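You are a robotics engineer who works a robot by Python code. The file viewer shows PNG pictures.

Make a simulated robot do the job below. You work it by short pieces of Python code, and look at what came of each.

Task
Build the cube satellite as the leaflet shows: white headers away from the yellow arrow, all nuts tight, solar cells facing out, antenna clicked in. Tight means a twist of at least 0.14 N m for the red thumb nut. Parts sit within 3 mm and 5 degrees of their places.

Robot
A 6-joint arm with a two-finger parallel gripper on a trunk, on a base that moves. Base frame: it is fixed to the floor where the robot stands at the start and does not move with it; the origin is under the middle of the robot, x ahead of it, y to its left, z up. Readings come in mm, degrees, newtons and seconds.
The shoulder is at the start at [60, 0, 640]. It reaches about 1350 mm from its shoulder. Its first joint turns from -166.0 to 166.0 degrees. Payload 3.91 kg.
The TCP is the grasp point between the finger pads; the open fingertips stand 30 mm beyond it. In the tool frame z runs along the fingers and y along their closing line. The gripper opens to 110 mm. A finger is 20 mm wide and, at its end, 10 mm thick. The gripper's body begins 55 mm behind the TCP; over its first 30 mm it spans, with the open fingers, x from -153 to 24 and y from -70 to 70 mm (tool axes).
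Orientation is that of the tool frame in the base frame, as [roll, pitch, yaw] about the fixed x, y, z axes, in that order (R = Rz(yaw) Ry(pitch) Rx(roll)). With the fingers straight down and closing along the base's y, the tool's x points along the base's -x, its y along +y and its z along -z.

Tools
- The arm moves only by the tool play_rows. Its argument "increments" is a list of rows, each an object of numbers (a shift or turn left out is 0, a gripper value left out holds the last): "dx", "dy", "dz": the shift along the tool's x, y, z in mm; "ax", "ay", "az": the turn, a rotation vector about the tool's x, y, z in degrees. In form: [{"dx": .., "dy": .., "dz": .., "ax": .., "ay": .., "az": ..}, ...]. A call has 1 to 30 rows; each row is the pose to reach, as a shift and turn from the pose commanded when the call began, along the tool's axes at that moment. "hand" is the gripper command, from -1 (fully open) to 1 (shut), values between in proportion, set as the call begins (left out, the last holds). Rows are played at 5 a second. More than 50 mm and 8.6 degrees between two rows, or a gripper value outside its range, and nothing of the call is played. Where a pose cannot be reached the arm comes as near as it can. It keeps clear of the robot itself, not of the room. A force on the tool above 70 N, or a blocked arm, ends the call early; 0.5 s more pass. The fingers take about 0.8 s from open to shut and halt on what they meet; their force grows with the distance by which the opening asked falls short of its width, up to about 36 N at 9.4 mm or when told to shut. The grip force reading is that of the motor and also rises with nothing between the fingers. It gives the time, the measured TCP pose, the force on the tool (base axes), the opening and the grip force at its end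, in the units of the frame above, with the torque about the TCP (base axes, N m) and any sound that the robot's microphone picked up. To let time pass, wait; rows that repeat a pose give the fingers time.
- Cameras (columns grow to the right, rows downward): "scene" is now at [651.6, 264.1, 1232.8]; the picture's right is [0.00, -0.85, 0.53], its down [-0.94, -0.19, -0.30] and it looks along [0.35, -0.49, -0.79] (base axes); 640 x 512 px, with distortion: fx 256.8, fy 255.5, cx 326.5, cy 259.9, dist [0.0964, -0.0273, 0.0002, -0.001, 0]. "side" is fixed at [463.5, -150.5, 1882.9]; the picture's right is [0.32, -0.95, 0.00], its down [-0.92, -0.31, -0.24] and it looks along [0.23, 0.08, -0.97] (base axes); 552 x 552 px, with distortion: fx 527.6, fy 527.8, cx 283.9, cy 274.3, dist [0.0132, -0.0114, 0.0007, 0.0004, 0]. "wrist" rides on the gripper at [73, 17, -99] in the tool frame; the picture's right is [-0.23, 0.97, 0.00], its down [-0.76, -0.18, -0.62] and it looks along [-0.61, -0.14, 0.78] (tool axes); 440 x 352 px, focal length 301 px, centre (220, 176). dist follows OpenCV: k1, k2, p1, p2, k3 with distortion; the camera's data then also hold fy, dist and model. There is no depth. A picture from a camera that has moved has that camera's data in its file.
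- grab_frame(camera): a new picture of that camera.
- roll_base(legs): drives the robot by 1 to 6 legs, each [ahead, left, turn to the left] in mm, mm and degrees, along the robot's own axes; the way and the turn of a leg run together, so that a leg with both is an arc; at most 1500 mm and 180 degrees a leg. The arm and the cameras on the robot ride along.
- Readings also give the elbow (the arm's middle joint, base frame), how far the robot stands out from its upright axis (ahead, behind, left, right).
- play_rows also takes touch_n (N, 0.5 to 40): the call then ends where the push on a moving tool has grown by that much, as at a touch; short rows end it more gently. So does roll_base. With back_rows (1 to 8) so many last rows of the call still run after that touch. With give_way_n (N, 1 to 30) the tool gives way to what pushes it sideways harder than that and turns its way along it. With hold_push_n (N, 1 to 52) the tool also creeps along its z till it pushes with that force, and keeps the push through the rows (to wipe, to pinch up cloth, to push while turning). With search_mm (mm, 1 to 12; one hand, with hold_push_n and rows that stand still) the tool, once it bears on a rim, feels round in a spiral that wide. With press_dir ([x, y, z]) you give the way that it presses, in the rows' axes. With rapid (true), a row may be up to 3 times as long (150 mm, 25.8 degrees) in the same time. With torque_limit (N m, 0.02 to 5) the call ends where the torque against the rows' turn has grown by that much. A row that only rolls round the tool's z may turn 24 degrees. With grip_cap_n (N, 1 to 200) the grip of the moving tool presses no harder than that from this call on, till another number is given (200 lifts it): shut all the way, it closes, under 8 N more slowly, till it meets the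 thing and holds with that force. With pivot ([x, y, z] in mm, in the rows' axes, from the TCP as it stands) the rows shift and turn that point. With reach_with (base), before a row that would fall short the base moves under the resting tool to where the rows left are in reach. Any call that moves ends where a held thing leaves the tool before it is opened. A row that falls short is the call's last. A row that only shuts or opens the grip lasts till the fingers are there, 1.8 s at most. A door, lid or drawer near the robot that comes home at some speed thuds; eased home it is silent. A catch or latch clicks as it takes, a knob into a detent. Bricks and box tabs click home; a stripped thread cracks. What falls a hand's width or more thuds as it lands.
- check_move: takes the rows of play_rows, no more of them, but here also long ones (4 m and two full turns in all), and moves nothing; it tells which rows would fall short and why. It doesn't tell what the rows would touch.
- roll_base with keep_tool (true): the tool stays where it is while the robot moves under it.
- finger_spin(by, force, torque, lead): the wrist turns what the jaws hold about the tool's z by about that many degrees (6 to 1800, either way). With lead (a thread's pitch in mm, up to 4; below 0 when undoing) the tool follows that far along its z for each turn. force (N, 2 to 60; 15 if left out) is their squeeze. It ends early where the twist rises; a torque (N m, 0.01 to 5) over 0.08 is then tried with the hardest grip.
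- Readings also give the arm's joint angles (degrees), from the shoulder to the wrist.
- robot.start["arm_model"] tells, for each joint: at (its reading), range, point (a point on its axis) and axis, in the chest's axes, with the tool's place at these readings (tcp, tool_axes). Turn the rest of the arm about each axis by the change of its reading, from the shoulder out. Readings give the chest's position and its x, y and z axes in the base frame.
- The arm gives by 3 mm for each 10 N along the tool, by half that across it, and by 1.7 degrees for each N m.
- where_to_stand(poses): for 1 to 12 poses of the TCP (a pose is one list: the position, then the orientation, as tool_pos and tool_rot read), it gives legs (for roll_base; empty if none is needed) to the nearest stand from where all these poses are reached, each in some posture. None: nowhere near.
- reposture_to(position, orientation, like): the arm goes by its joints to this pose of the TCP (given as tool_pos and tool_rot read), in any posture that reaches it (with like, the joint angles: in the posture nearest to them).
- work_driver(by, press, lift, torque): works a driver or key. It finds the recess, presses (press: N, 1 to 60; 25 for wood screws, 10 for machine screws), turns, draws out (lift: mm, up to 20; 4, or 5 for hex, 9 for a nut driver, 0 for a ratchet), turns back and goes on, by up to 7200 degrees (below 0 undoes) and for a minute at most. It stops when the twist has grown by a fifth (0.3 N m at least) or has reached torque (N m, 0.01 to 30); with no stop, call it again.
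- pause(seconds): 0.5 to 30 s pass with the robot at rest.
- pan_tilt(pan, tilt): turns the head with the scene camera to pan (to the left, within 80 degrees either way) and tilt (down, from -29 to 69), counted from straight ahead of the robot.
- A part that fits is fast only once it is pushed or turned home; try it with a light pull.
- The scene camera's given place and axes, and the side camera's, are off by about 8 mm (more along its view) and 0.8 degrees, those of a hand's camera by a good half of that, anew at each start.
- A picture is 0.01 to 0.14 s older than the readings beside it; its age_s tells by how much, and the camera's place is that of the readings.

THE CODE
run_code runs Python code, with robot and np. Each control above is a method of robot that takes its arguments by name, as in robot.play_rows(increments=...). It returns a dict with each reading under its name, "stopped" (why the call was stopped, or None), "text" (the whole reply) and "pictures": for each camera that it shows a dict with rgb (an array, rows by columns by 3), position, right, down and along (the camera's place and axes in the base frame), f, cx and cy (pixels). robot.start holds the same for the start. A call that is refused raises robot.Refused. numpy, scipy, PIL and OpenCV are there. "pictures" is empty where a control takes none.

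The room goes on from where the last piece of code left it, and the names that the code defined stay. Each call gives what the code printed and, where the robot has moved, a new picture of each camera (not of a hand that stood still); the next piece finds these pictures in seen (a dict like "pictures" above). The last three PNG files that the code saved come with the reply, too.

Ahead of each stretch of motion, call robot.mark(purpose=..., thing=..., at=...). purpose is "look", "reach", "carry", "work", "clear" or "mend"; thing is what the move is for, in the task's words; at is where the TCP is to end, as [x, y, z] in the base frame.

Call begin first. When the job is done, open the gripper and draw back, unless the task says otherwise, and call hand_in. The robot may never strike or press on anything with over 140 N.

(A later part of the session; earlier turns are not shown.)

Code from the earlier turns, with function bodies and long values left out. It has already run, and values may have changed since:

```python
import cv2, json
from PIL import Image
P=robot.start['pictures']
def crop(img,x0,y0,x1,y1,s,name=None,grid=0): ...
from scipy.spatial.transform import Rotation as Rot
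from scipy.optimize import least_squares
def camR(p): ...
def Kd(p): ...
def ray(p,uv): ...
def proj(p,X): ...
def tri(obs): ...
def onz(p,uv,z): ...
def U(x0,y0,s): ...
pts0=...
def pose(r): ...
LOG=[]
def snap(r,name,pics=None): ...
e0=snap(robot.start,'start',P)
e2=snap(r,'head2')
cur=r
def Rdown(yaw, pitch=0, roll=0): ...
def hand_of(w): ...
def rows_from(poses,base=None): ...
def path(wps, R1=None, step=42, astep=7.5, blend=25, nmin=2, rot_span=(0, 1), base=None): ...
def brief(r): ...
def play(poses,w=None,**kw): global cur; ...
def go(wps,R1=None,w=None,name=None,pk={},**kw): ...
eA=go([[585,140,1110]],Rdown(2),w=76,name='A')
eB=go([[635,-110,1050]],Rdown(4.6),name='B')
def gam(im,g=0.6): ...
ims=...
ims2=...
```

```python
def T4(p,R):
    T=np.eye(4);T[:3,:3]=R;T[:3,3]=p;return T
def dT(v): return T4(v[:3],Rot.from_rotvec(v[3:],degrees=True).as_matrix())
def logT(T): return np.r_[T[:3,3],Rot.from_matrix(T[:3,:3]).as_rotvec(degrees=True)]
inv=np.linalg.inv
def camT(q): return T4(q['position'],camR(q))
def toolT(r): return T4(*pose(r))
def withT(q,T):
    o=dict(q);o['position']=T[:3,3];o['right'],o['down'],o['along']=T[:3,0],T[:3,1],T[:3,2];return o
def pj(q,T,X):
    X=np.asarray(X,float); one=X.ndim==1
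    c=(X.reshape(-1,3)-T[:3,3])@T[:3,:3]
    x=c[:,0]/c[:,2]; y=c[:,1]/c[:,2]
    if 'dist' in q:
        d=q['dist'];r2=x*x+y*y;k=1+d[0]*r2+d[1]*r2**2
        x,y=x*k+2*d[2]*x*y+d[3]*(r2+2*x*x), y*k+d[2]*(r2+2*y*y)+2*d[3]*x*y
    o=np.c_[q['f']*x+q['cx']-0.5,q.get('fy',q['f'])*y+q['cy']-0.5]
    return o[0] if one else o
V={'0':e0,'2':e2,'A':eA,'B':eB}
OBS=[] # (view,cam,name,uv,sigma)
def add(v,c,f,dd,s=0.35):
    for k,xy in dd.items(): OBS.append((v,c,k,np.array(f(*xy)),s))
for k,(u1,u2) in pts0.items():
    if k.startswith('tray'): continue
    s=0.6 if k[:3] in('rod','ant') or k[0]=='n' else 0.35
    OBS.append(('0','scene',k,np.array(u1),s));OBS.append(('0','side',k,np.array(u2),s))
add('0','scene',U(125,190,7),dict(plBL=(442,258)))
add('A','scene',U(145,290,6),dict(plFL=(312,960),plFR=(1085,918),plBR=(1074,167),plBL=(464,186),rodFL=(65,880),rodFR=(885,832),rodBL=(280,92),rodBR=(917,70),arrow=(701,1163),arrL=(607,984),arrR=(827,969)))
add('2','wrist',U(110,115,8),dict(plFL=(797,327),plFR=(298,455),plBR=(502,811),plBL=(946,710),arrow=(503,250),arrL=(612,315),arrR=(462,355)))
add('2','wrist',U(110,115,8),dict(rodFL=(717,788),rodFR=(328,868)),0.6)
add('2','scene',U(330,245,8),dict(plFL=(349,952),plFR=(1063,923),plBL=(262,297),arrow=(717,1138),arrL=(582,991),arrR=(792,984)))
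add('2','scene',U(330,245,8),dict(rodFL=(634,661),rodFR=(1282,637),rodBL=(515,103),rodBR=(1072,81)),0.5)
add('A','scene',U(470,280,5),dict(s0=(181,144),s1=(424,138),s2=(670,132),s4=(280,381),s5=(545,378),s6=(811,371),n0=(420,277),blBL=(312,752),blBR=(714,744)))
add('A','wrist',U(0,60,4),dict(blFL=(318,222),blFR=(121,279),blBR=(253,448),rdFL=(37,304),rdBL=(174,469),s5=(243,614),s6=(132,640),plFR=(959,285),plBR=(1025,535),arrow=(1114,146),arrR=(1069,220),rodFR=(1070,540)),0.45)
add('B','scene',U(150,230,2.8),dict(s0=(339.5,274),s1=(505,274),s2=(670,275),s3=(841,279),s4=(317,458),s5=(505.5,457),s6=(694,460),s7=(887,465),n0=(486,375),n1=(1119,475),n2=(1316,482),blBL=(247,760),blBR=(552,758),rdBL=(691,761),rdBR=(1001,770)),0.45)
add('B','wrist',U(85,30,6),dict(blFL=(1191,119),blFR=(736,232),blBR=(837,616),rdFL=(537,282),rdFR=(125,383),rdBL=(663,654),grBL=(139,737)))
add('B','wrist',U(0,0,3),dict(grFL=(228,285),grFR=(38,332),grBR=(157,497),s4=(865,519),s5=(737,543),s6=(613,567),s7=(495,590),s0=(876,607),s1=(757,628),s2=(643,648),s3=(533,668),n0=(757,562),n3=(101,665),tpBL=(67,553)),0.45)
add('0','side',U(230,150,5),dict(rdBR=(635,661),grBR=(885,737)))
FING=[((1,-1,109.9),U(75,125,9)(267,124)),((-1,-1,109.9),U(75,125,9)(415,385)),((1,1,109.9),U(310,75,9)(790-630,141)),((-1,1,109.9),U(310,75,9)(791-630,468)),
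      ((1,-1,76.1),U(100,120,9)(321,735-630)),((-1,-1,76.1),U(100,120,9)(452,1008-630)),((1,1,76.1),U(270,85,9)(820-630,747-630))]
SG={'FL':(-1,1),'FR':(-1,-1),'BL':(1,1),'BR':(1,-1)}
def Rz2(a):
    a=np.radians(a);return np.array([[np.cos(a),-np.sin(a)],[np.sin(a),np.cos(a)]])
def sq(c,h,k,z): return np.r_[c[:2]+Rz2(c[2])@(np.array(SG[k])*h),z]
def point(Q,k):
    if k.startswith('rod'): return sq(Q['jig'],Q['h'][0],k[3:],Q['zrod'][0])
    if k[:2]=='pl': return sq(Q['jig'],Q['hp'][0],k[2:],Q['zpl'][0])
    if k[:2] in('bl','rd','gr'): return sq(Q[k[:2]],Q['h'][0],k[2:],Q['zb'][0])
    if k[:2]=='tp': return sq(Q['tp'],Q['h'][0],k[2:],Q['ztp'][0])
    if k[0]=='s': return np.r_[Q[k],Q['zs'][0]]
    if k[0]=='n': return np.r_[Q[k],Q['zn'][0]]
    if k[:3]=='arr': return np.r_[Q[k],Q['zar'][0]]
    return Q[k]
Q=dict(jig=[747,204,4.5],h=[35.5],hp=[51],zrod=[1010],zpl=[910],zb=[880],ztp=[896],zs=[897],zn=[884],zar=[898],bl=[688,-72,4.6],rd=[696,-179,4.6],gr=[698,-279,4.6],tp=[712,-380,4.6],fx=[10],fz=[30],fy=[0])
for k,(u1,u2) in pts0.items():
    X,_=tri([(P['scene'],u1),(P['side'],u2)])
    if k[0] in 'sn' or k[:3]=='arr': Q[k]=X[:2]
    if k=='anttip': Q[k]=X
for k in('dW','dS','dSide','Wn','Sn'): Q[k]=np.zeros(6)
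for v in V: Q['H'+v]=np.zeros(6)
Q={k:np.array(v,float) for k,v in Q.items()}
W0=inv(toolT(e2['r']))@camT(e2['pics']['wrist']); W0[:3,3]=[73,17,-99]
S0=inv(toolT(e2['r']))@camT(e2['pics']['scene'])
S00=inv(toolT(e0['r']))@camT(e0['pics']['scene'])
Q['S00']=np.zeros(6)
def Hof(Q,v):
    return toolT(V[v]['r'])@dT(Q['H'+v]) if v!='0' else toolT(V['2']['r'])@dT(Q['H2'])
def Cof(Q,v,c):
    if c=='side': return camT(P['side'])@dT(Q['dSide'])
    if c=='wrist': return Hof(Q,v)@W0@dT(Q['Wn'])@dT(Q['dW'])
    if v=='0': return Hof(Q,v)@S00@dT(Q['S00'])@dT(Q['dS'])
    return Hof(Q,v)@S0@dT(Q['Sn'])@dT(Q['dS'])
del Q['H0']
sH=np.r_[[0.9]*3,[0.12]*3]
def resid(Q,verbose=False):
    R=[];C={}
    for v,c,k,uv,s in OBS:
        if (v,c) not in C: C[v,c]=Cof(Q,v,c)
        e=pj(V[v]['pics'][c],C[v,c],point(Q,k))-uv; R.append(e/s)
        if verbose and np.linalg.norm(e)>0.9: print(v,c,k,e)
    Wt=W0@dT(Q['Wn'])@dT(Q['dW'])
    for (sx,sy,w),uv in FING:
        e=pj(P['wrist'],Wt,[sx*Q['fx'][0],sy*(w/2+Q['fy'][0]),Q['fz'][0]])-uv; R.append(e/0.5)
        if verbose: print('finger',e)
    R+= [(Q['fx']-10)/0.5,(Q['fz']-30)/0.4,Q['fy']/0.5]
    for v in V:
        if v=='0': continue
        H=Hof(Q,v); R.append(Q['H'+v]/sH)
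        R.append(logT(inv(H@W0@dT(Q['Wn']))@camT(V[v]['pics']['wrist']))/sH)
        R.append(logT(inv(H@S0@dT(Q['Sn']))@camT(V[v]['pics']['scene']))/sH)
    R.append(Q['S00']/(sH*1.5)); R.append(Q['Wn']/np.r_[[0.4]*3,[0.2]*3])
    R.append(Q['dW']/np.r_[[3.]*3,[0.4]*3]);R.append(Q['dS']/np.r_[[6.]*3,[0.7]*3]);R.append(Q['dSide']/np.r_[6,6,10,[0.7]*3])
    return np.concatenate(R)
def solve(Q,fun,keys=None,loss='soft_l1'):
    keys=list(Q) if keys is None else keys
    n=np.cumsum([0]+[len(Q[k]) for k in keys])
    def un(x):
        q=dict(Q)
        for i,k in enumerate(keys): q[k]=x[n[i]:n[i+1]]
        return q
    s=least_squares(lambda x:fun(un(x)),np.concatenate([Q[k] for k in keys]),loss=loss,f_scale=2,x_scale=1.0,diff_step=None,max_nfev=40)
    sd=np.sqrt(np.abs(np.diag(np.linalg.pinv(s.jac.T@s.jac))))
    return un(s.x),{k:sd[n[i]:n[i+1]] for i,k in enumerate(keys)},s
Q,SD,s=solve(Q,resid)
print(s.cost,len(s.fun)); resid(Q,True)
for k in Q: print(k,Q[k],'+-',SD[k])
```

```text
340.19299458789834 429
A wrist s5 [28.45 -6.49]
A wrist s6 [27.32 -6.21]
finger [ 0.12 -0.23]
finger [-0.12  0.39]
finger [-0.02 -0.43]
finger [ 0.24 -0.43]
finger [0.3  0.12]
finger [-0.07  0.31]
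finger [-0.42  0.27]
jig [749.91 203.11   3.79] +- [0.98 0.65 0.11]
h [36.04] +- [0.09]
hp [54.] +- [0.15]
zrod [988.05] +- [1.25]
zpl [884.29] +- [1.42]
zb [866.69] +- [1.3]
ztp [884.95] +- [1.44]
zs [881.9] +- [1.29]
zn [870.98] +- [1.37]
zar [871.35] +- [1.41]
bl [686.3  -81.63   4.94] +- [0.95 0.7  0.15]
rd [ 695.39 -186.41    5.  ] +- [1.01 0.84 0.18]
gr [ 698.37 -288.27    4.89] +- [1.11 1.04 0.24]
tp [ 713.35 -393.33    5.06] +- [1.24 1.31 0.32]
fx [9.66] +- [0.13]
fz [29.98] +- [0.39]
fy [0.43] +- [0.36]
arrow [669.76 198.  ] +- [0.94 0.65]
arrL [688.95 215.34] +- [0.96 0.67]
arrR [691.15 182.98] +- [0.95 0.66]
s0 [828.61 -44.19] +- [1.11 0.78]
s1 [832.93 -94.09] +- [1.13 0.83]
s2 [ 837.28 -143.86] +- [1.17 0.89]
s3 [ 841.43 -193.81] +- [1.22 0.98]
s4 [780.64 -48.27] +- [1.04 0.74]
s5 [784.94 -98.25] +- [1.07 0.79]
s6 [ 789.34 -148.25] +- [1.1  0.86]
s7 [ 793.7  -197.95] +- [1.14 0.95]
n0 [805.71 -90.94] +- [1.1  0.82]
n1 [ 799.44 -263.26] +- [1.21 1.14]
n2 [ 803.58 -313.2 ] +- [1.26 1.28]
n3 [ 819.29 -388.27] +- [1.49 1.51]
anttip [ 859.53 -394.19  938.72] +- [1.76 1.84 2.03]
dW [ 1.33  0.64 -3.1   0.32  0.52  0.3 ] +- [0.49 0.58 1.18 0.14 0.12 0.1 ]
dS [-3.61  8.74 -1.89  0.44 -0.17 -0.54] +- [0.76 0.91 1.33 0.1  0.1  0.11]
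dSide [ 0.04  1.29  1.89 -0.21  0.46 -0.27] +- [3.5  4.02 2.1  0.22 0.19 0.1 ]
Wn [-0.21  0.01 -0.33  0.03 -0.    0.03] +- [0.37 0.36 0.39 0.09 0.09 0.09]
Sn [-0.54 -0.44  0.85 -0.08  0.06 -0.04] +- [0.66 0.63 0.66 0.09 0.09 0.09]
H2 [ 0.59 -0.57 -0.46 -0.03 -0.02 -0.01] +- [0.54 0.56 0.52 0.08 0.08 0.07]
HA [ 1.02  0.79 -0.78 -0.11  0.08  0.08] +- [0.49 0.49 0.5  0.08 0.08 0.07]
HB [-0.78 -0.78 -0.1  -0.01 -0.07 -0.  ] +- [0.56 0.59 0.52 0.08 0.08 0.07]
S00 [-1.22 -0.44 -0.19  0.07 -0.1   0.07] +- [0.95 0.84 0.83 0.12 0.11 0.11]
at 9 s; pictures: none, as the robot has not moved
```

```python
OBS=[(v,c,({'s5':'s6','s6':'s7'}.get(k,k) if (v,c)==('A','wrist') else k),uv,s) for v,c,k,uv,s in OBS]
Q,SD,s=solve(Q,resid); print(s.cost)
for k in('jig','h','hp','zrod','zpl','zb','ztp','zs','zn','rd','dW'): print(k,Q[k],SD[k])
def cam(v,c):
    o=withT(V[v]['pics'][c],Cof(Q,v,c)); o['cx']=o['cx']-0.5;o['cy']=o['cy']-0.5; return o
s0,sd,sB,sA,wB,wA=cam('0','scene'),cam('0','side'),cam('B','scene'),cam('A','scene'),cam('B','wrist'),cam('A','wrist')
u0=U(350,195,8);uS=U(275,150,7);uB=U(220,180,3.4);uw=U(85,30,6);uA=U(470,280,5);uwA=U(0,60,4);u0b=U(335,195,7)
print('panel1 top back-left',tri([(s0,u0(389,78)),(sB,uB(47,58)),(sd,uS(113,76))]))
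print('panel1 top back-right',tri([(s0,u0(566,130)),(sB,uB(335,61)),(sd,uS(311,122))]))
print('panel2 top back-left',tri([(s0,u0(651,160)),(sB,uB(508,60)),(sd,uS(425,149))]))
print('panel1 foot left',tri([(s0,u0(106,268)),(sB,uB(151,297)),(sd,uS(104,226))]))
print('panel1 foot right',tri([(s0,u0(266,303)),(sB,uB(347,298)),(sd,uS(287,266))]))
print('rack bottom left',tri([(s0,u0b(104,288)),(sB,uB(125,361)),(sd,uS(55,276))]))
print('tray FL',tri([(s0,u0b(163,1252)),(wB,U(0,0,3)(912,41)),(wA,uwA(357,117))]))
print('gold box top FL',tri([(wB,uw(1102,322)),(sA,uA(622,1130)),(wA,uwA(297,318))]))
print('gold box top BL',tri([(wB,uw(1123,464)),(sA,uA(541,927))]))
print('gold box top BR',tri([(wB,uw(914,513)),(sA,uA(750,921)),(wA,uwA(243,405))]))
print('header top BL',tri([(wB,uw(1165,592)),(sA,uA(424,735))]),tri([(wB,uw(917,645)),(sA,uA(675,731))]))
print('cell end front',tri([(wA,uwA(50,394)),(s0,u0b(586,1008))]),'rear',tri([(wA,uwA(88,435)),(s0,u0b(571,937))]))
print('red corners',onz(wB,uw(572,225),Q['zb'][0]),onz(wB,uw(66,354),Q['zb'][0]),onz(wB,uw(714,677),Q['zb'][0]))
```

```text
48.339859768034955
jig [750.11 202.85   3.78] [0.98 0.64 0.11]
h [36.04] [0.09]
hp [53.98] [0.15]
zrod [988.27] [1.25]
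zpl [884.7] [1.41]
zb [866.86] [1.3]
ztp [885.08] [1.44]
zs [881.93] [1.3]
zn [871.1] [1.37]
rd [ 695.58 -186.66    5.01] [1.01 0.84 0.17]
dW [ 1.52  0.4  -3.13  0.23  0.45  0.28] [0.49 0.58 1.18 0.13 0.12 0.1 ]
panel1 top back-left (array([886.01, -28.02, 978.27]), [0.1, 0.2, 0.1])
panel1 top back-right (array([890.21, -81.37, 979.29]), [0.2, 0.6, 0.6])
panel2 top back-left (array([ 893.83, -112.73,  977.7 ]), [0.2, 0.5, 0.2])
panel1 foot left (array([882.93, -28.27, 886.86]), [0.3, 0.1, 0.3])
panel1 foot right (array([888.58, -82.1 , 885.84]), [0.1, 0.6, 0.7])
rack bottom left (array([874.59, -16.32, 859.12]), [0.2, 0.2, 0.4])
tray FL (array([622.46, -28.4 , 854.82]), [0.8, 0.3, 0.9])
gold box top FL (array([672.56, -65.46, 878.61]), [0.1, 0.3, 0.4])
gold box top BL (array([697.49, -63.44, 878.67]), [0.3, 0.3])
gold box top BR (array([700.41, -98.61, 879.  ]), [0.2, 0.6, 0.6])
header top BL (array([723.64, -56.69, 876.68]), [0.1, 0.1]) (array([ 727.43, -100.65,  876.32]), [0.5, 0.5])
cell end front (array([ 683.76, -160.87,  878.03]), [0.0, 0.0]) rear (array([ 702.55, -159.82,  876.88]), [0.0, 0.0])
red corners [ 648.73 -146.29  866.86] [ 656.67 -233.31  866.86] [ 734.73 -139.32  866.86]
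at 9 s; pictures: none, as the robot has not moved
```

```python
inc2=inv(toolT(eA['r']))@T4([635,-110,1050],Rdown(4.6))
print('chain check',logT(inv(inc2)@inv(Hof(Q,'A'))@Hof(Q,'B')))
CMD=Hof(Q,'B').copy(); print(CMD[:3,3],Rot.from_matrix(CMD[:3,:3]).as_euler('xyz',degrees=True))
def base(): return CMD[:3,3].copy(),CMD[:3,:3].copy()
def eul(T): return Rot.from_matrix(T[:3,:3]).as_euler('xyz',degrees=True)
def play(poses,w=None,**kw):
    global cur,CMD
    if w is not None: kw['hand']=hand_of(w)
    r=robot.play_rows(increments=rows_from(poses,base()),**kw); cur=r; brief(r)
    if r['stopped'] or 'hold_push_n' in kw or 'give_way_n' in kw: CMD=toolT(r); print('   CMD reset from reading')
    else: CMD=T4(*poses[-1]); print('   reading-cmd',r['tool_pos']-CMD[:3,3])
    return r
def snap(r,name,pics=None):
    if pics is None:
        pics={c:robot.grab_frame(camera=c)['pictures'][c] for c in('scene','wrist','side')}
    e=dict(name=name,r={k:v for k,v in r.items() if k!='pictures'},pics=pics,cmd=CMD.copy()); LOG.append(e); V2[name]=e; return e
V2={}
def go(wps,R1=None,w=None,name=None,pk={},**kw):
    ps=path(wps,R1,base=base(),**pk)
    while ps:
        r=play(ps[:30],w,**kw); ps=ps[30:]
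        if r['stopped']: break
    if name: return snap(r,name)
eC=go([[690,-184,965],[695.6,-186.7,925]],Rdown(5.0),w=70,name='C')
crop(eC['pics']['wrist']['rgb'],0,0,440,270,3,'a.png',20)
```

```text
chain check [-0.31 -1.41 -1.99 -0.11 -0.22 -0.1 ]
[ 633.85 -110.54 1052.37] [ 179.79    0.16 -175.39]
t 10.3 pos [696.0, -185.8, 922.0] rot [-179.9, -0.2, -174.9] F [0.2, -0.7, 0.3] M [-0.03, 0.01, 0.02] w 69.8 g 0.1 j6 -21.3 stop: None
    ["joints allow a turn about the tool's z of: [190.0, -150.0]"]
   reading-cmd [ 0.4  0.9 -3. ]
at 10 s; pictures: scene, wrist, side, a.png
```

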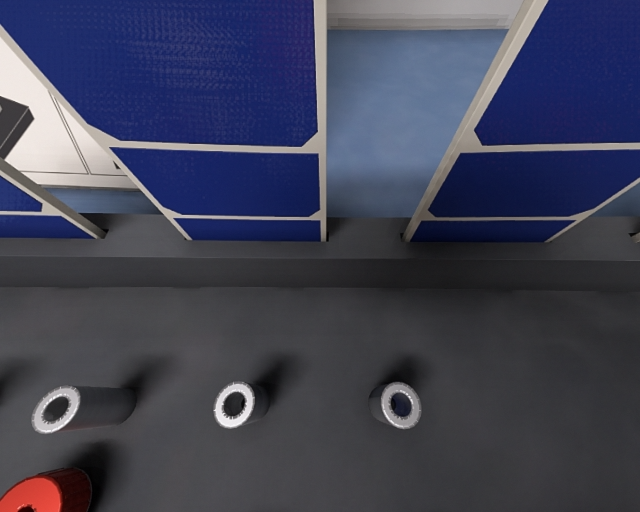

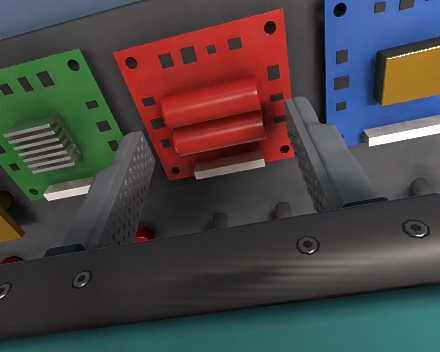

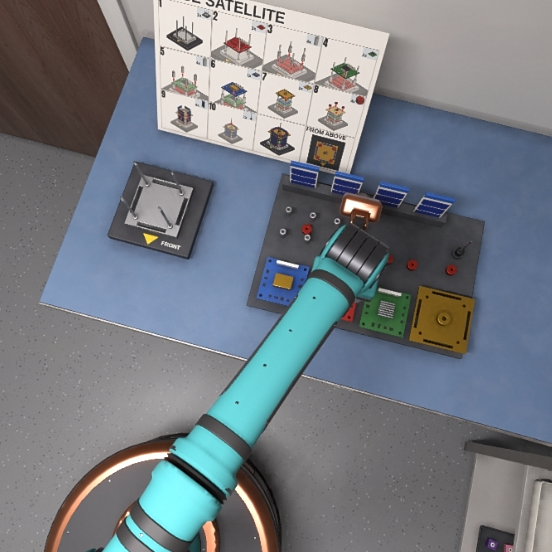

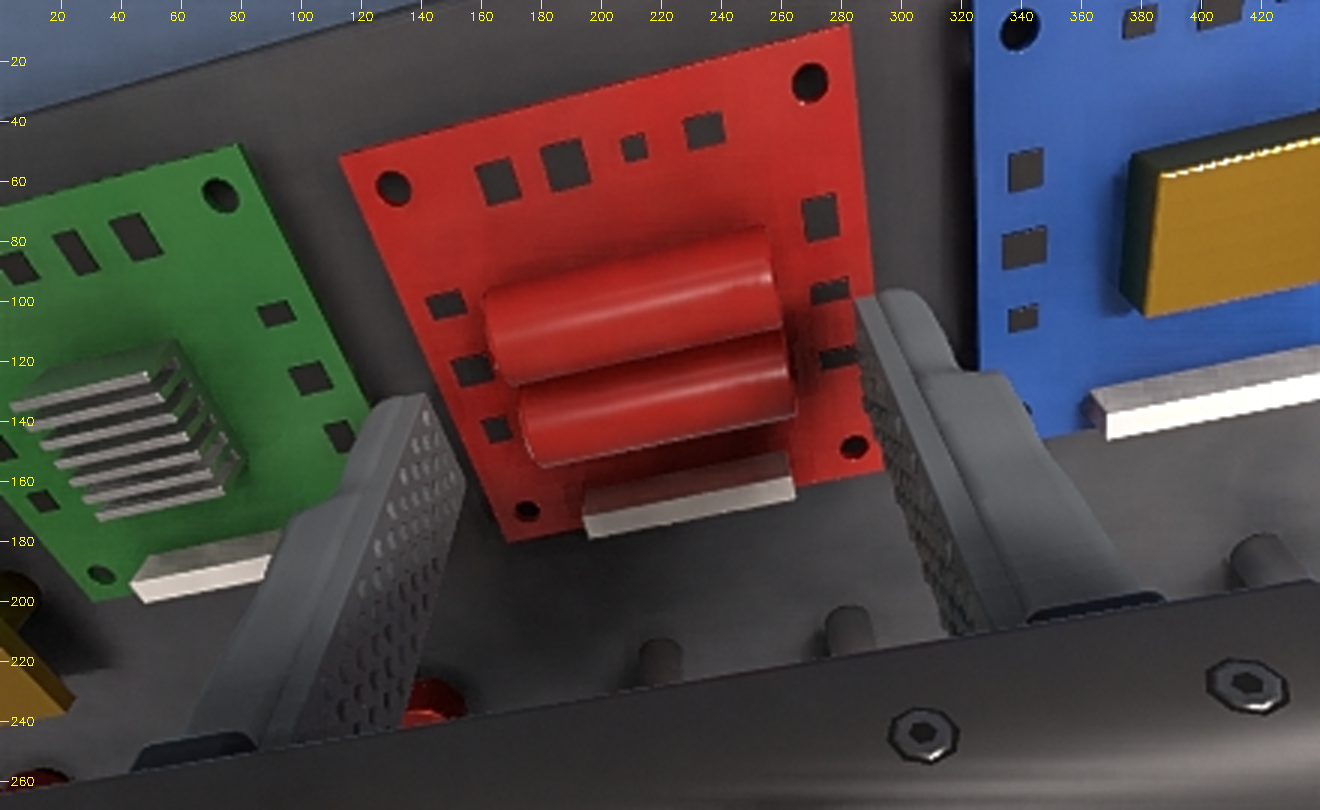

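```python
from scipy import ndimage as ndi
def blob(img,uv,rad,dark=True,ch=None,up=8,show=None):
    # sub-pixel centre of a dark (or bright) blob near uv; rad is the window half-size
    x0,y0=int(round(uv[0]-rad)),int(round(uv[1]-rad)); n=int(2*rad)+1
    if x0<0 or y0<0 or x0+n>img.shape[1] or y0+n>img.shape[0]: return None
    w=img[y0:y0+n,x0:x0+n].astype(np.float32)
    g=w.max(2) if ch is None else w@np.array(ch,np.float32)
    g=cv2.resize(g,None,fx=up,fy=up,interpolation=cv2.INTER_CUBIC)
    if not dark: g=-g
    yy,xx=np.mgrid[:g.shape[0],:g.shape[1]]; c=np.array([(uv[0]-x0+.5)*up,(uv[1]-y0+.5)*up]); rr=np.hypot(xx-c[0],yy-c[1])/up
    gs=ndi.gaussian_filter(g,up*0.8); m=np.where(rr<rad*0.55,gs,1e9); iy,ix=np.unravel_index(m.argmin(),m.shape)
    hi=np.percentile(g[(rr>rad*0.6)&(rr<rad)],65); lo=gs[iy,ix]
    for it in range(2):
        lab,_=ndi.label(g<(hi+lo)/2); k=lab[iy,ix]
        if k==0: return None
        M=ndi.binary_fill_holes(lab==k); lo=np.percentile(g[M],35)
    if M[0].any() or M[-1].any() or M[:,0].any() or M[:,-1].any(): return None
    cs,_=cv2.findContours(M.astype(np.uint8),cv2.RETR_EXTERNAL,cv2.CHAIN_APPROX_NONE); el=cv2.fitEllipse(cs[0])
    return np.array([x0+(xx[M].mean()+.5)/up-.5,y0+(yy[M].mean()+.5)/up-.5]),np.array(el[1])/up,M.sum()/up/up/(np.pi/4*el[1][0]*el[1][1]/up/up)
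V['C']=eC;Q['HC']=np.zeros(6)
uw=U(0,0,3)
for k,xy in dict(rdFL=(810,82),rdFR=(394,188),rdBL=(854,447),rdBR=(527,511),grFL=(220,195),grBR=(101,574),blFR=(1020,29)).items():
    b_=blob(eC['pics']['wrist']['rgb'],uw(*xy),9 if k[2]=='F' else 7); print(k,uw(*xy),b_)
    OBS.append(('C','wrist',k,b_[0] if b_ else np.array(uw(*xy)),0.2))
for k,xy in dict(s1=(56,409),s2=(234,404),s3=(401,405)).items():
    b_=blob(eC['pics']['scene']['rgb'],xy,34,dark=False); print(k,b_)
    if b_: OBS.append(('C','scene',k,b_[0],0.6))
FING+=[((1,-1,69.8),uw(425,394)),((1,1,69.8),uw(854,299))]
Q,SD,s=solve(Q,resid); print(s.cost); resid(Q,True)
for k in('jig','h','hp','zrod','zpl','zb','ztp','zs','zn','rd','dW','HC','fx','fy','fz'): print(k,Q[k],SD[k])
HC=Hof(Q,'C');print(HC[:3,3],eul(HC))
for c_,N in(('wrist',W0@dT(Q['Wn'])),('scene',S0@dT(Q['Sn']))):
    T=camT(eC['pics'][c_])@inv(N);print(c_,T[:3,3],eul(T))
```

```text
rdFL (269.5, 26.833333333333332) (array([269.57,  27.07]), array([11.67, 13.11]), np.float64(1.0177609207808422))
rdFR (130.83333333333334, 62.166666666666664) (array([130.89,  62.3 ]), array([10.29, 12.63]), np.float64(1.0190624229716938))
rdBL (284.1666666666667, 148.5) (array([284.3 , 148.48]), array([7.24, 9.34]), np.float64(1.0244785656285715))
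rdBR (175.16666666666666, 169.83333333333334) (array([175.27, 170.02]), array([6.57, 8.11]), np.float64(1.0273235158539602))
grFL (72.83333333333333, 64.5) (array([73.07, 64.76]), array([ 9.68, 13.47]), np.float64(1.0179703841647518))
grBR (33.166666666666664, 190.83333333333334) (array([ 33.37, 191.17]), array([5.37, 9.77]), np.float64(1.0285989962776754))
blFR (339.5, 9.166666666666666) (array([339.48,   9.37]), array([11.41, 15.  ]), np.float64(1.0169539970954358))
s1 (array([ 55.71, 409.96]), array([34.22, 55.61]), np.float64(1.000019313663615))
s2 (array([233.62, 405.21]), array([36. , 46.6]), np.float64(1.0013977009865649))
s3 (array([400.18, 405.66]), array([37.2, 46.7]), np.float64(1.0026681594122873))
60.21874380765762
finger [ 0.19 -0.01]
finger [-0.05  0.46]
finger [ 0.06 -0.42]
finger [ 0.33 -0.57]
finger [0.21 0.35]
finger [-0.16  0.38]
finger [-0.17  0.27]
finger [ 0.09 -0.6 ]
finger [-0.47  0.07]
jig [749.86 203.08   3.78] [0.81 0.54 0.1 ]
h [36.02] [0.07]
hp [53.95] [0.13]
zrod [988.61] [1.15]
zpl [885.18] [1.26]
zb [867.] [1.13]
ztp [885.26] [1.29]
zs [882.3] [1.14]
zn [871.39] [1.22]
rd [ 695.42 -186.23    5.05] [0.78 0.52 0.11]
dW [ 1.36  0.48 -3.69  0.16  0.48  0.33] [0.43 0.52 1.15 0.1  0.09 0.09]
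HC [ 0.79 -0.38 -1.07 -0.11  0.02  0.18] [0.52 0.5  0.49 0.08 0.08 0.08]
fx [9.67] [0.13]
fy [0.71] [0.33]
fz [29.98] [0.39]
[ 695.25 -186.25  923.07] [ 179.99   -0.22 -175.08]
wrist [ 693.72 -185.91  922.32] [ 179.9    -0.32 -174.97]
scene [ 695.08 -186.    923.15] [ 179.96   -0.22 -174.96]
at 10 s; pictures: none, as the robot has not moved
```

```python
CMD=HC.copy()
go([[695.4,-186.2,901]],Rdown(5.05),pk=dict(step=12))
def grip(w=0,cap=None,n=1):
    kw={} if cap is None else dict(grip_cap_n=cap)
    return play([base()]*n,w=w,**kw)
r=grip(0,cap=30)
eD=snap(r,'D')
```

```text
t 11.4 pos [695.6, -184.0, 901.4] rot [-179.9, -0.3, -174.8] F [0.0, 0.5, -0.7] M [0.0, -0.01, 0.03] w 69.8 g 0.0 j6 -21.4 stop: None
    ["joints allow a turn about the tool's z of: [190.0, -150.0]"]
   reading-cmd [0.2 2.2 0.4]
t 12.5 pos [695.6, -184.4, 901.8] rot [180.0, -0.1, -174.8] F [-0.3, -1.0, 0.9] M [-0.07, -0.01, 0.0] w 49.6 g 28.5 j6 -21.5 stop: None
    ['mean force: [-0.23, 0.06, 0.61]', "joints allow a turn about the tool's z of: [190.0, -150.0]"]
   reading-cmd [0.2 1.8 0.8]
at 13 s; pictures: scene, wrist, side
```

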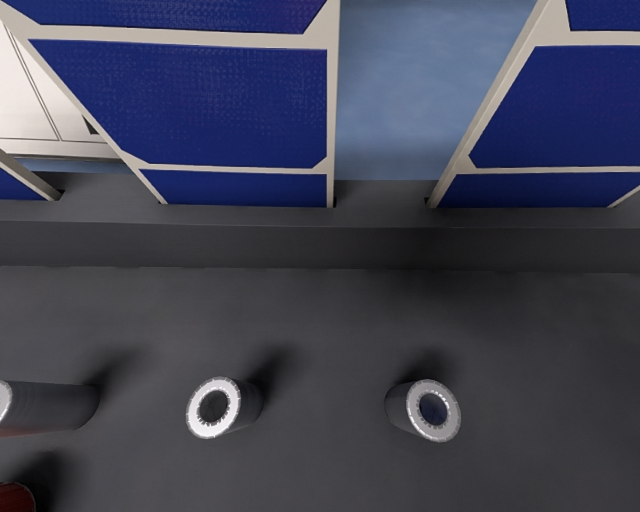

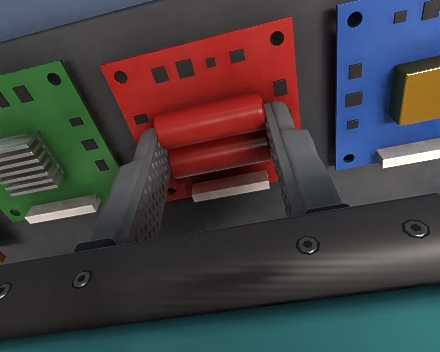

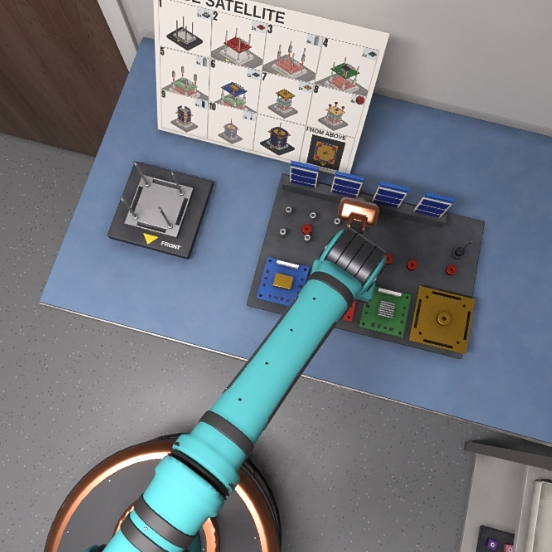

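```python
s0,sd,sB,sA,wB,wA,s2=cam('0','scene'),cam('0','side'),cam('B','scene'),cam('A','scene'),cam('B','wrist'),cam('A','wrist'),cam('2','scene')
print('leaflet BL',tri([(sd,(157.6,129.5)),(sA,(234.5,242)),(s0,(184,159.5))]))
print('leaflet TR',tri([(sd,(389,33)),(s0,(495,72.5))]))
print('leaflet num5',tri([(sd,(163,52)),(sA,(212.5,89)),(s0,(218,17))]))
crop(eD['pics']['wrist']['rgb'],80,0,340,220,5,'a.png',10)
```

```text
leaflet BL (array([917.2 , 281.5 , 855.46]), [0.3, 0.3, 0.4])
leaflet TR (array([1097.02, -127.61, 1113.96]), [0.5, 0.5])
leaflet num5 (array([1006.07,  272.61, 1004.06]), [2.0, 0.9, 1.1])
at 13 s; pictures: a.png
```

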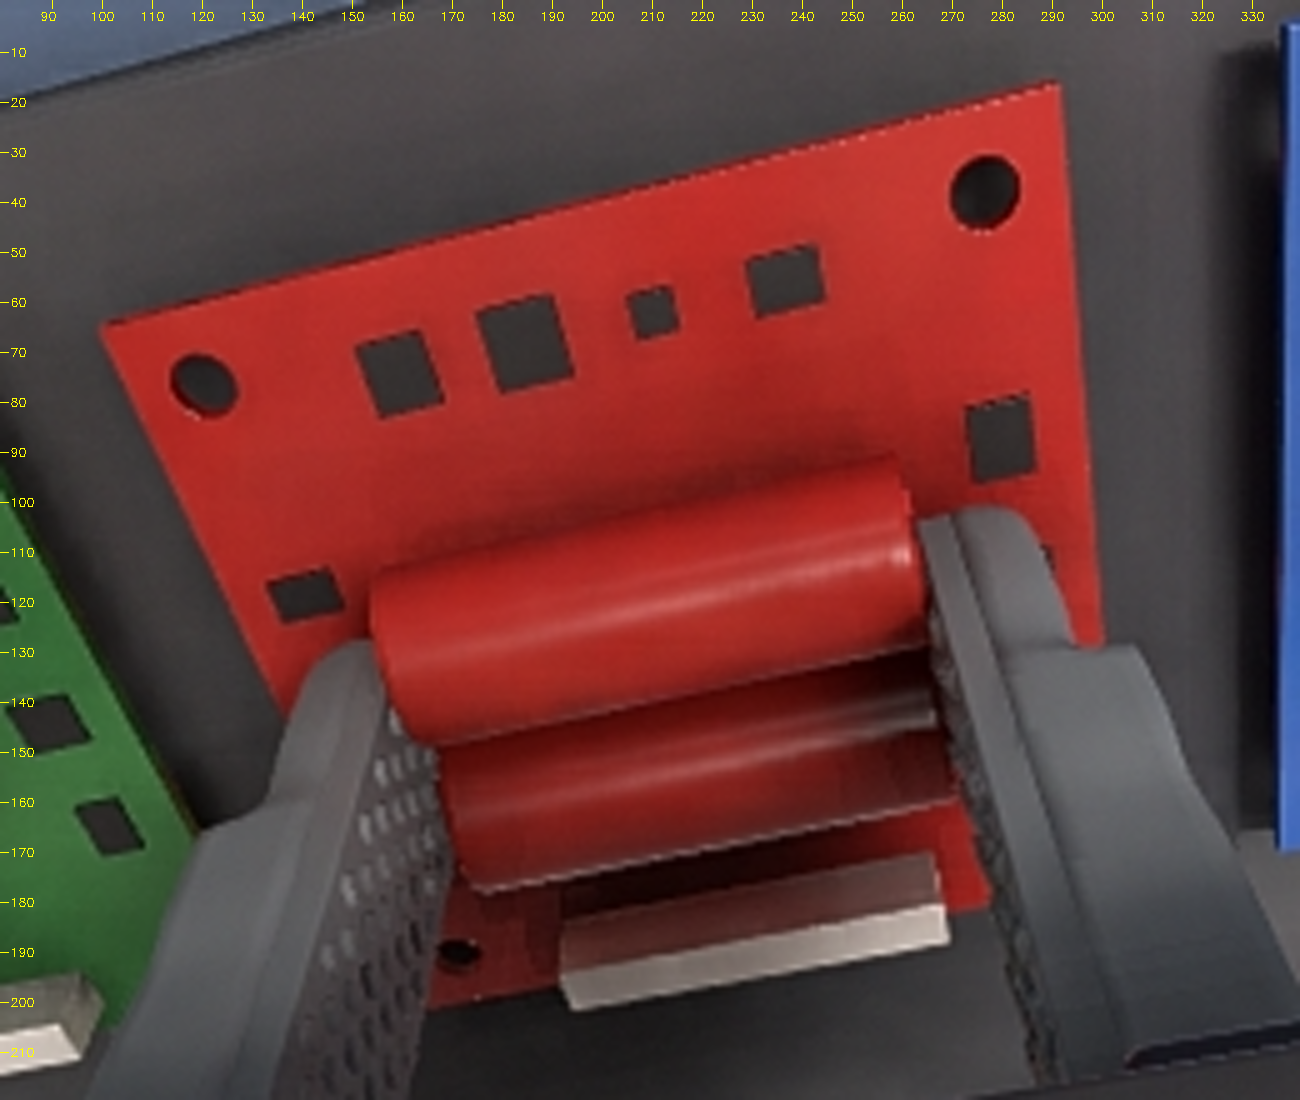

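```python
robot.mark(purpose='carry',thing='red board',at=[750,203,925])
eE=go([[695.4,-186.2,965],[715,-20,1040],[744,112,1040]],Rdown(3.8),name='E',pk=dict(blend=50))
crop(eE['pics']['wrist']['rgb'],0,0,440,270,3,'a.png',20)
```

```text
t 16.0 pos [743.1, 112.5, 1041.5] rot [-179.9, 0.2, -176.4] F [-0.3, 0.0, -0.9] M [0.0, -0.01, 0.01] w 49.6 g 28.6 j6 5.7 stop: None
    ["joints allow a turn about the tool's z of: [160.0, -170.0]"]
   reading-cmd [-0.9  0.5  1.5]
at 16 s; pictures: scene, wrist, side, a.png
```

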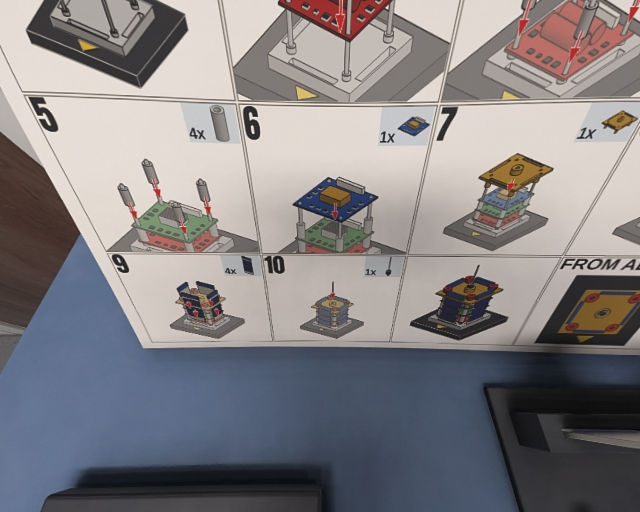

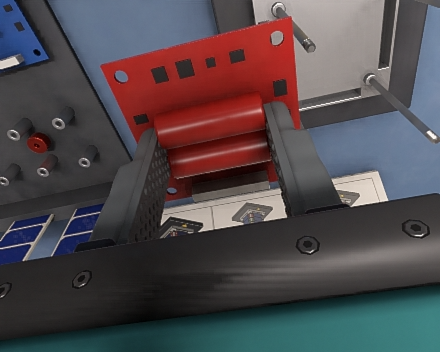

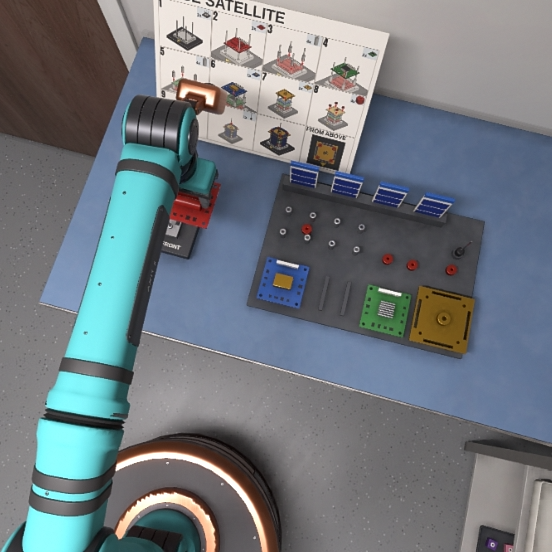

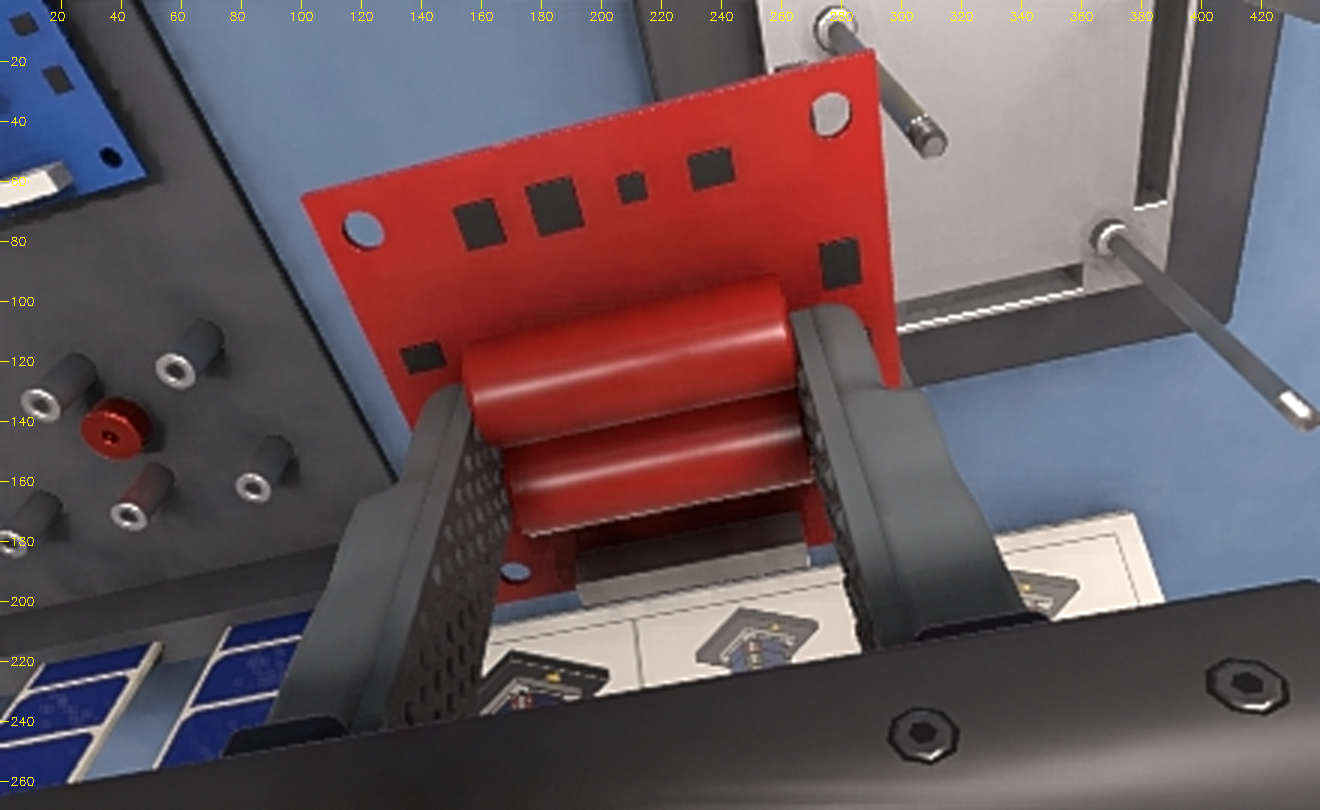

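```python
V['D']=eD;V['E']=eE;Q['HD']=np.zeros(6);Q['HE']=np.zeros(6)
def auto(v,c,names,rad,dark=True,ch=None,s=0.25,guess=None):
    im=V[v]['pics'][c]['rgb']
    for k in names:
        g=pj(V[v]['pics'][c],Cof(Q,v,c),point(Q,k))
        b_=blob(im,g,rad,dark,ch); print(v,c,k,g,None if b_ is None else (b_[0],b_[1],round(b_[2],2)))
        if b_ is not None and 0.95<b_[2]<1.08: OBS.append((v,c,k,b_[0],s))
auto('D','wrist',['grFL','blFR'],12);auto('D','wrist',['grBR','blBR'],8)
auto('E','wrist',['blBR'],8)
auto('E','wrist',['s0','s1','s4','s5'],10,dark=False,ch=[0.33]*3,s=0.35)
red=[1,-0.5,-0.5]
for e in(eD,eE):
    for g,rad in(((276.5,37.6),12),((120.5,76.3),12),((171,190),7)): print(blob(e['pics']['wrist']['rgb'],g,rad,True,red))
crop(eE['pics']['wrist']['rgb'],250,0,440,160,7,'a.png',10)
```

```text
D wrist grFL [51.65 78.77] (array([53.73, 78.69]), array([10.63, 15.41]), np.float64(1.02))
D wrist blFR [352.15  19.22] (array([354.37,  19.08]), array([12.75, 17.19]), np.float64(1.01))
D wrist grBR [ 13.57 212.05] (array([ 14.69, 212.36]), array([ 5.52, 10.91]), np.float64(1.03))
D wrist blBR [346.59 157.97] (array([348.45, 157.78]), array([ 7.53, 10.84]), np.float64(1.02))
E wrist blBR [-31.72  71.47] None
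E wrist s0 [ 84.75 160.62] (array([ 83.96, 162.  ]), array([ 8.85, 11.95]), np.float64(1.02))
E wrist s1 [ 43.38 170.06] (array([ 42.41, 171.65]), array([ 8.3 , 12.19]), np.float64(1.02))
E wrist s4 [ 58.86 121.64] (array([ 57.99, 123.13]), array([10.23, 13.88]), np.float64(1.02))
E wrist s5 [ 14.16 133.06] (array([ 13.1 , 134.55]), array([ 9.51, 13.92]), np.float64(1.02))
(array([276.39,  37.9 ]), array([12.56, 14.64]), np.float64(1.0170601797982002))
(array([120.55,  76.29]), array([10.37, 13.54]), np.float64(1.0189229626479581))
None
(array([276.33,  37.75]), array([13.16, 15.33]), np.float64(1.0151624782245505))
(array([120.63,  76.21]), array([10.83, 14.17]), np.float64(1.0178248050027847))
None
at 16 s; pictures: a.png
```

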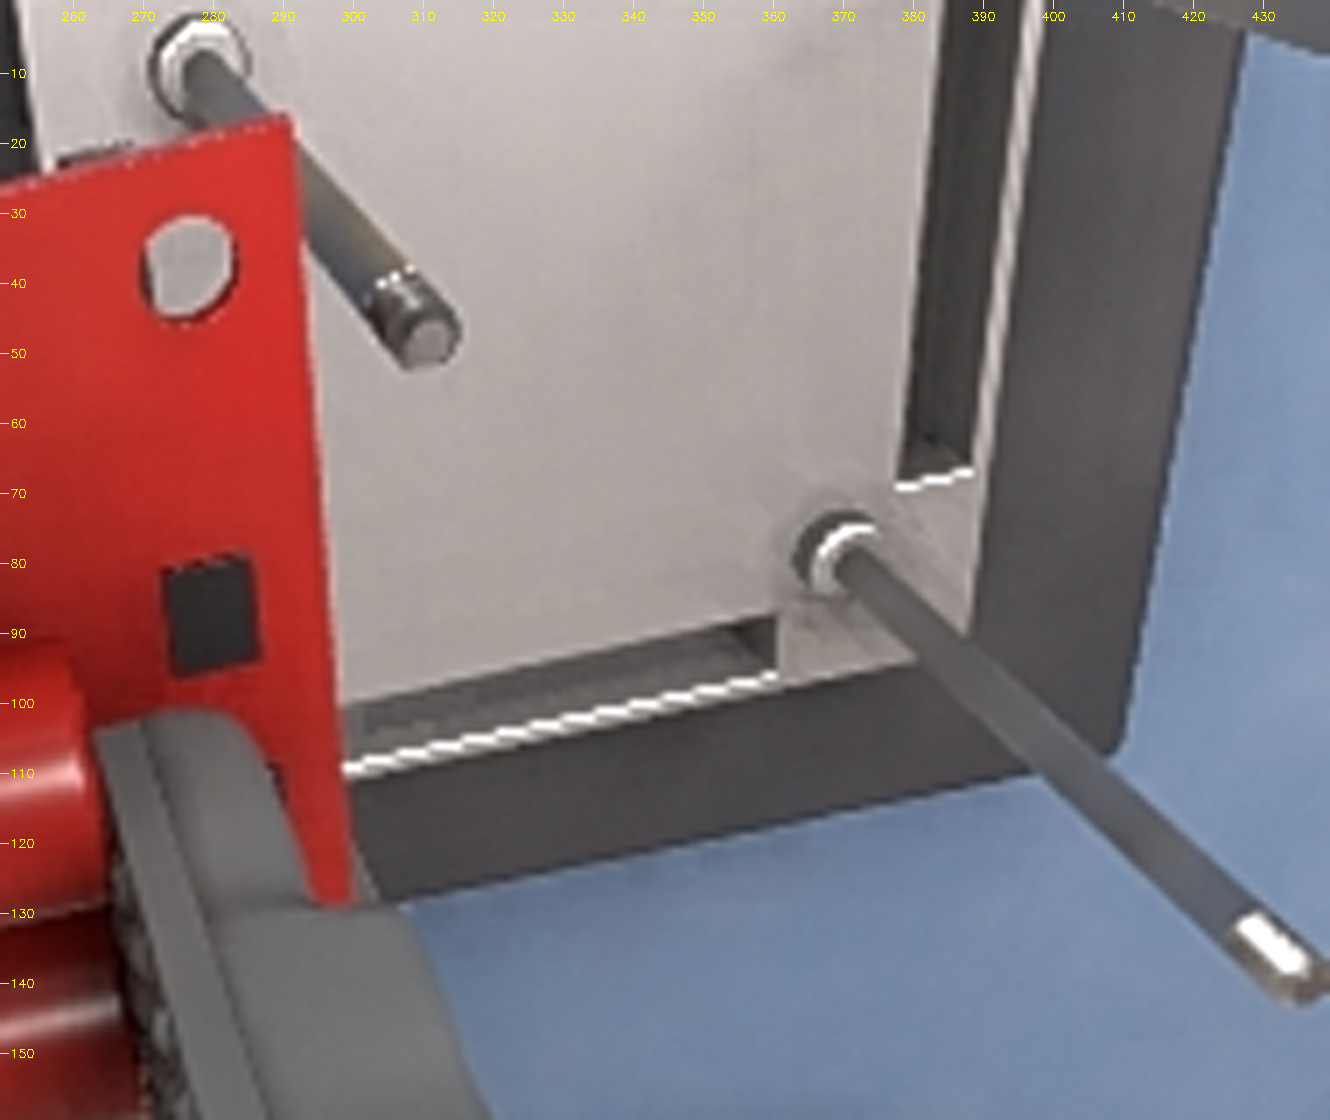

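```python
_point0=point
def jigpt(Q,x,y,z): return np.r_[Q['jig'][:2]+Rz2(Q['jig'][2])@np.array([x,y]),z]
def point(Q,k):
    if k.startswith('col'): return sq(Q['jig'],Q['h'][0],k[3:],Q['zcol'][0])
    if k.startswith('Z'): # slot corner: side, in/out, end
        side,io,end=k[1],k[2],k[3]; a=Q['slot'][0 if io=='i' else 1]; l=Q['slot'][2]
        dirs={'F':(-1,0),'B':(1,0),'L':(0,1),'R':(0,-1)}
        v=np.array(dirs[side])*a+np.array(dirs[end])*l
        return jigpt(Q,v[0],v[1],Q['zpl'][0])
    return _point0(Q,k)
Q['zcol']=np.array([889.]);Q['slot']=np.array([43,52,30.])
add('A','scene',U(145,290,6),dict(colBL=(541,283),colBR=(969,268),colFL=(456,795),ZFiL=(499,852),ZFoL=(492,931),ZFoR=(918,908),ZLoB=(449,326),ZLiB=(504,324),ZLiF=(427,748),ZLoF=(368,749),ZRiB=(1013,309),ZRoB=(1062,307),ZRoF=(1066,718),ZRiF=(1008,718),ZBoL=(601,197),ZBiL=(596,240)),0.4)
add('E','wrist',U(250,0,7),dict(colFR=(203,70),colBL=(853,558),rodFR=(429,344),ZBiL=(778,611),ZLiB=(896,485)),0.35)
add('E','wrist',U(250,0,7),dict(rodBL=(1316,986)),0.7)
auto('E','wrist',['blBL'],8)
Q,SD,s=solve(Q,resid); print(s.cost); resid(Q,True)
for k in('jig','h','hp','zrod','zpl','zcol','slot','zb','ztp','zs','zn','rd','dW','Wn','HD','HE','fx','fy','fz'): print(k,Q[k],SD[k])
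for v in 'DE':
    H=Hof(Q,v);print(v,H[:3,3],eul(H),'cmd',V[v]['cmd'][:3,3],eul(V[v]['cmd']),'read',V[v]['r']['tool_pos'])
WT=W0@dT(Q['Wn'])@dT(Q['dW']); print(WT)
# board in the hand: board frame x back, y left, z up
Bn=np.diag([-1.,1,-1,1])
def fit_board(obs,z0=34,tilt_sd=0.4):
    def f(x):
        T=T4([0,0,z0],np.eye(3))@Bn@dT(x); R=[]
        for X,uv,s in obs: R.append((pj(P['wrist'],WT,(T@np.r_[X,1])[:3])-uv)/s)
        R.append(x[3:5]/tilt_sd); return np.concatenate(R)
    s=least_squares(f,np.zeros(6)); print('res',s.fun,'x',s.x,'sd',np.sqrt(np.diag(inv(s.jac.T@s.jac))))
    return T4([0,0,z0],np.eye(3))@Bn@dT(s.x)
u=U(80,0,5)
Bred=fit_board([((-36,36,0),(276.36,37.8),.15),((-36,-36,0),(120.6,76.25),.15),((36,-36,0),u(458,955),.5),((-44,44,0),u(1059,85),.5),((-44,-44,0),u(101,330),.5)])
print(Bred); print('from pick',inv(Hof(Q,'D'))@T4([*Q['rd'][:2],Q['zb'][0]],Rot.from_euler('z',Q['rd'][2],degrees=True).as_matrix()))
```

```text
E wrist blBL [37.22 50.72] (array([36.52, 52.04]), array([5.06, 7.93]), np.float64(1.03))
79.2151501498027
finger [0.19 0.07]
finger [-0.04  0.51]
finger [ 0.05 -0.49]
finger [ 0.32 -0.66]
finger [0.21 0.41]
finger [-0.14  0.41]
finger [-0.18  0.23]
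finger [ 0.1  -0.55]
finger [-0.48  0.03]
jig [750.06 203.06   3.72] [0.71 0.45 0.08]
h [36.] [0.06]
hp [53.9] [0.11]
zrod [988.99] [1.09]
zpl [885.6] [1.17]
zcol [890.49] [1.23]
slot [43.05 51.71 29.8 ] [0.16 0.17 0.12]
zb [867.34] [1.06]
ztp [885.67] [1.24]
zs [882.79] [1.07]
zn [871.86] [1.16]
rd [ 695.41 -186.11    4.99] [0.69 0.43 0.1 ]
dW [ 1.46  0.48 -3.66  0.1   0.48  0.39] [0.41 0.48 1.14 0.08 0.07 0.08]
Wn [-0.43 -0.13 -0.5   0.11  0.04  0.05] [0.36 0.33 0.38 0.07 0.07 0.07]
HD [ 0.12 -0.87 -0.2  -0.06  0.02  0.04] [0.41 0.41 0.4  0.07 0.07 0.06]
HE [ 0.71 -0.07  1.06 -0.08  0.04 -0.1 ] [0.4  0.4  0.44 0.07 0.07 0.06]
fx [9.67] [0.13]
fy [0.7] [0.33]
fz [29.99] [0.39]
D [ 695.56 -185.28  902.  ] [ 179.94   -0.12 -174.84] cmd [ 695.4 -186.2  901. ] [-180.      0.   -174.95] read [695.6, -184.4, 901.8]
E [ 742.4   112.38 1040.43] [-179.98    0.16 -176.3 ] cmd [ 744.  112. 1040.] [ 180.     0.  -176.2] read [743.1, 112.5, 1041.5]
[[  -0.23   -0.76   -0.61   75.03]
 [   0.97   -0.18   -0.13   18.53]
 [  -0.01   -0.62    0.78 -102.47]
 [   0.      0.      0.      1.  ]]
res [-1.93  2.31  2.43  1.08  0.38 -0.34  3.83 -6.51 -5.66 -4.19 -0.86 -0.4 ] x [ 0.32 -0.11 -1.74 -0.34 -0.16 -0.07] sd [0.07 0.06 0.27 0.37 0.28 0.12]
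[[-1.   -0.    0.   -0.32]
 [-0.    1.    0.01 -0.11]
 [-0.    0.01 -1.   35.74]
 [ 0.    0.    0.    1.  ]]
from pick [[-1.   -0.    0.    0.15]
 [-0.    1.    0.   -0.85]
 [-0.    0.   -1.   34.66]
 [ 0.    0.    0.    1.  ]]
at 16 s; pictures: none, as the robot has not moved
```

```python
def fit_board(holes,corners,z0=34,tilt_sd=0.4,z_sd=3,hw0=43.5):
    def f(x):
        T=T4([0,0,z0],np.eye(3))@Bn@dT(x[:6]); R=[]
        for k,(uv,s) in holes.items(): R.append((pj(P['wrist'],WT,(T@np.r_[np.array(SG[k])*36.,0,1])[:3])-uv)/s)
        for k,(uv,s) in corners.items(): R.append((pj(P['wrist'],WT,(T@np.r_[np.array(SG[k])*x[6],0,1])[:3])-uv)/s)
        R.append(x[3:5]/tilt_sd);R.append(x[2:3]/z_sd); R.append([(x[6]-hw0)/2]); return np.concatenate(R)
    s=least_squares(f,np.r_[np.zeros(6),hw0]); print('res',s.fun,'\nx',s.x,'sd',np.sqrt(np.diag(inv(s.jac.T@s.jac))))
    return T4([0,0,z0],np.eye(3))@Bn@dT(s.x[:6])
Bred=fit_board(dict(FL=((276.36,37.8),.15),FR=((120.6,76.25),.15),BR=(u(458,955),.5)),dict(FL=(u(1059,85),.5),FR=(u(101,330),.5)))
def JT(z): return T4([*Q['jig'][:2],z],Rot.from_euler('z',Q['jig'][2],degrees=True).as_matrix())
G=JT(989+6+2)@inv(Bred); print(G[:3,3],eul(G))
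CMD=Hof(Q,'E')
eF=go([G[:3,3]+[0,-25,6],G[:3,3]],G[:3,:3],name='F',pk=dict(step=30))
crop(eF['pics']['wrist']['rgb'],80,0,340,220,5,'a.png',10)
```

```text
res [ 0.14  0.13 -0.23  0.21  0.41 -0.16 -0.35 -0.18  0.33 -0.77 -0.19 -0.18 -0.38 -0.31] 
x [ 0.03 -0.02 -1.14 -0.07 -0.07  0.01 42.87] sd [0.07 0.06 0.27 0.37 0.28 0.12 0.1 ]
[ 750.07  203.04 1032.14] [ 179.93   -0.07 -176.29]
t 17.6 pos [750.2, 202.5, 1031.3] rot [179.9, -0.4, -176.4] F [0.3, 0.7, -1.2] M [0.0, 0.02, 0.01] w 49.6 g 29.0 j6 12.6 stop: None
    ["joints allow a turn about the tool's z of: [160.0, -180.0]"]
   reading-cmd [ 0.13 -0.54 -0.84]
at 18 s; pictures: scene, wrist, side, a.png
```

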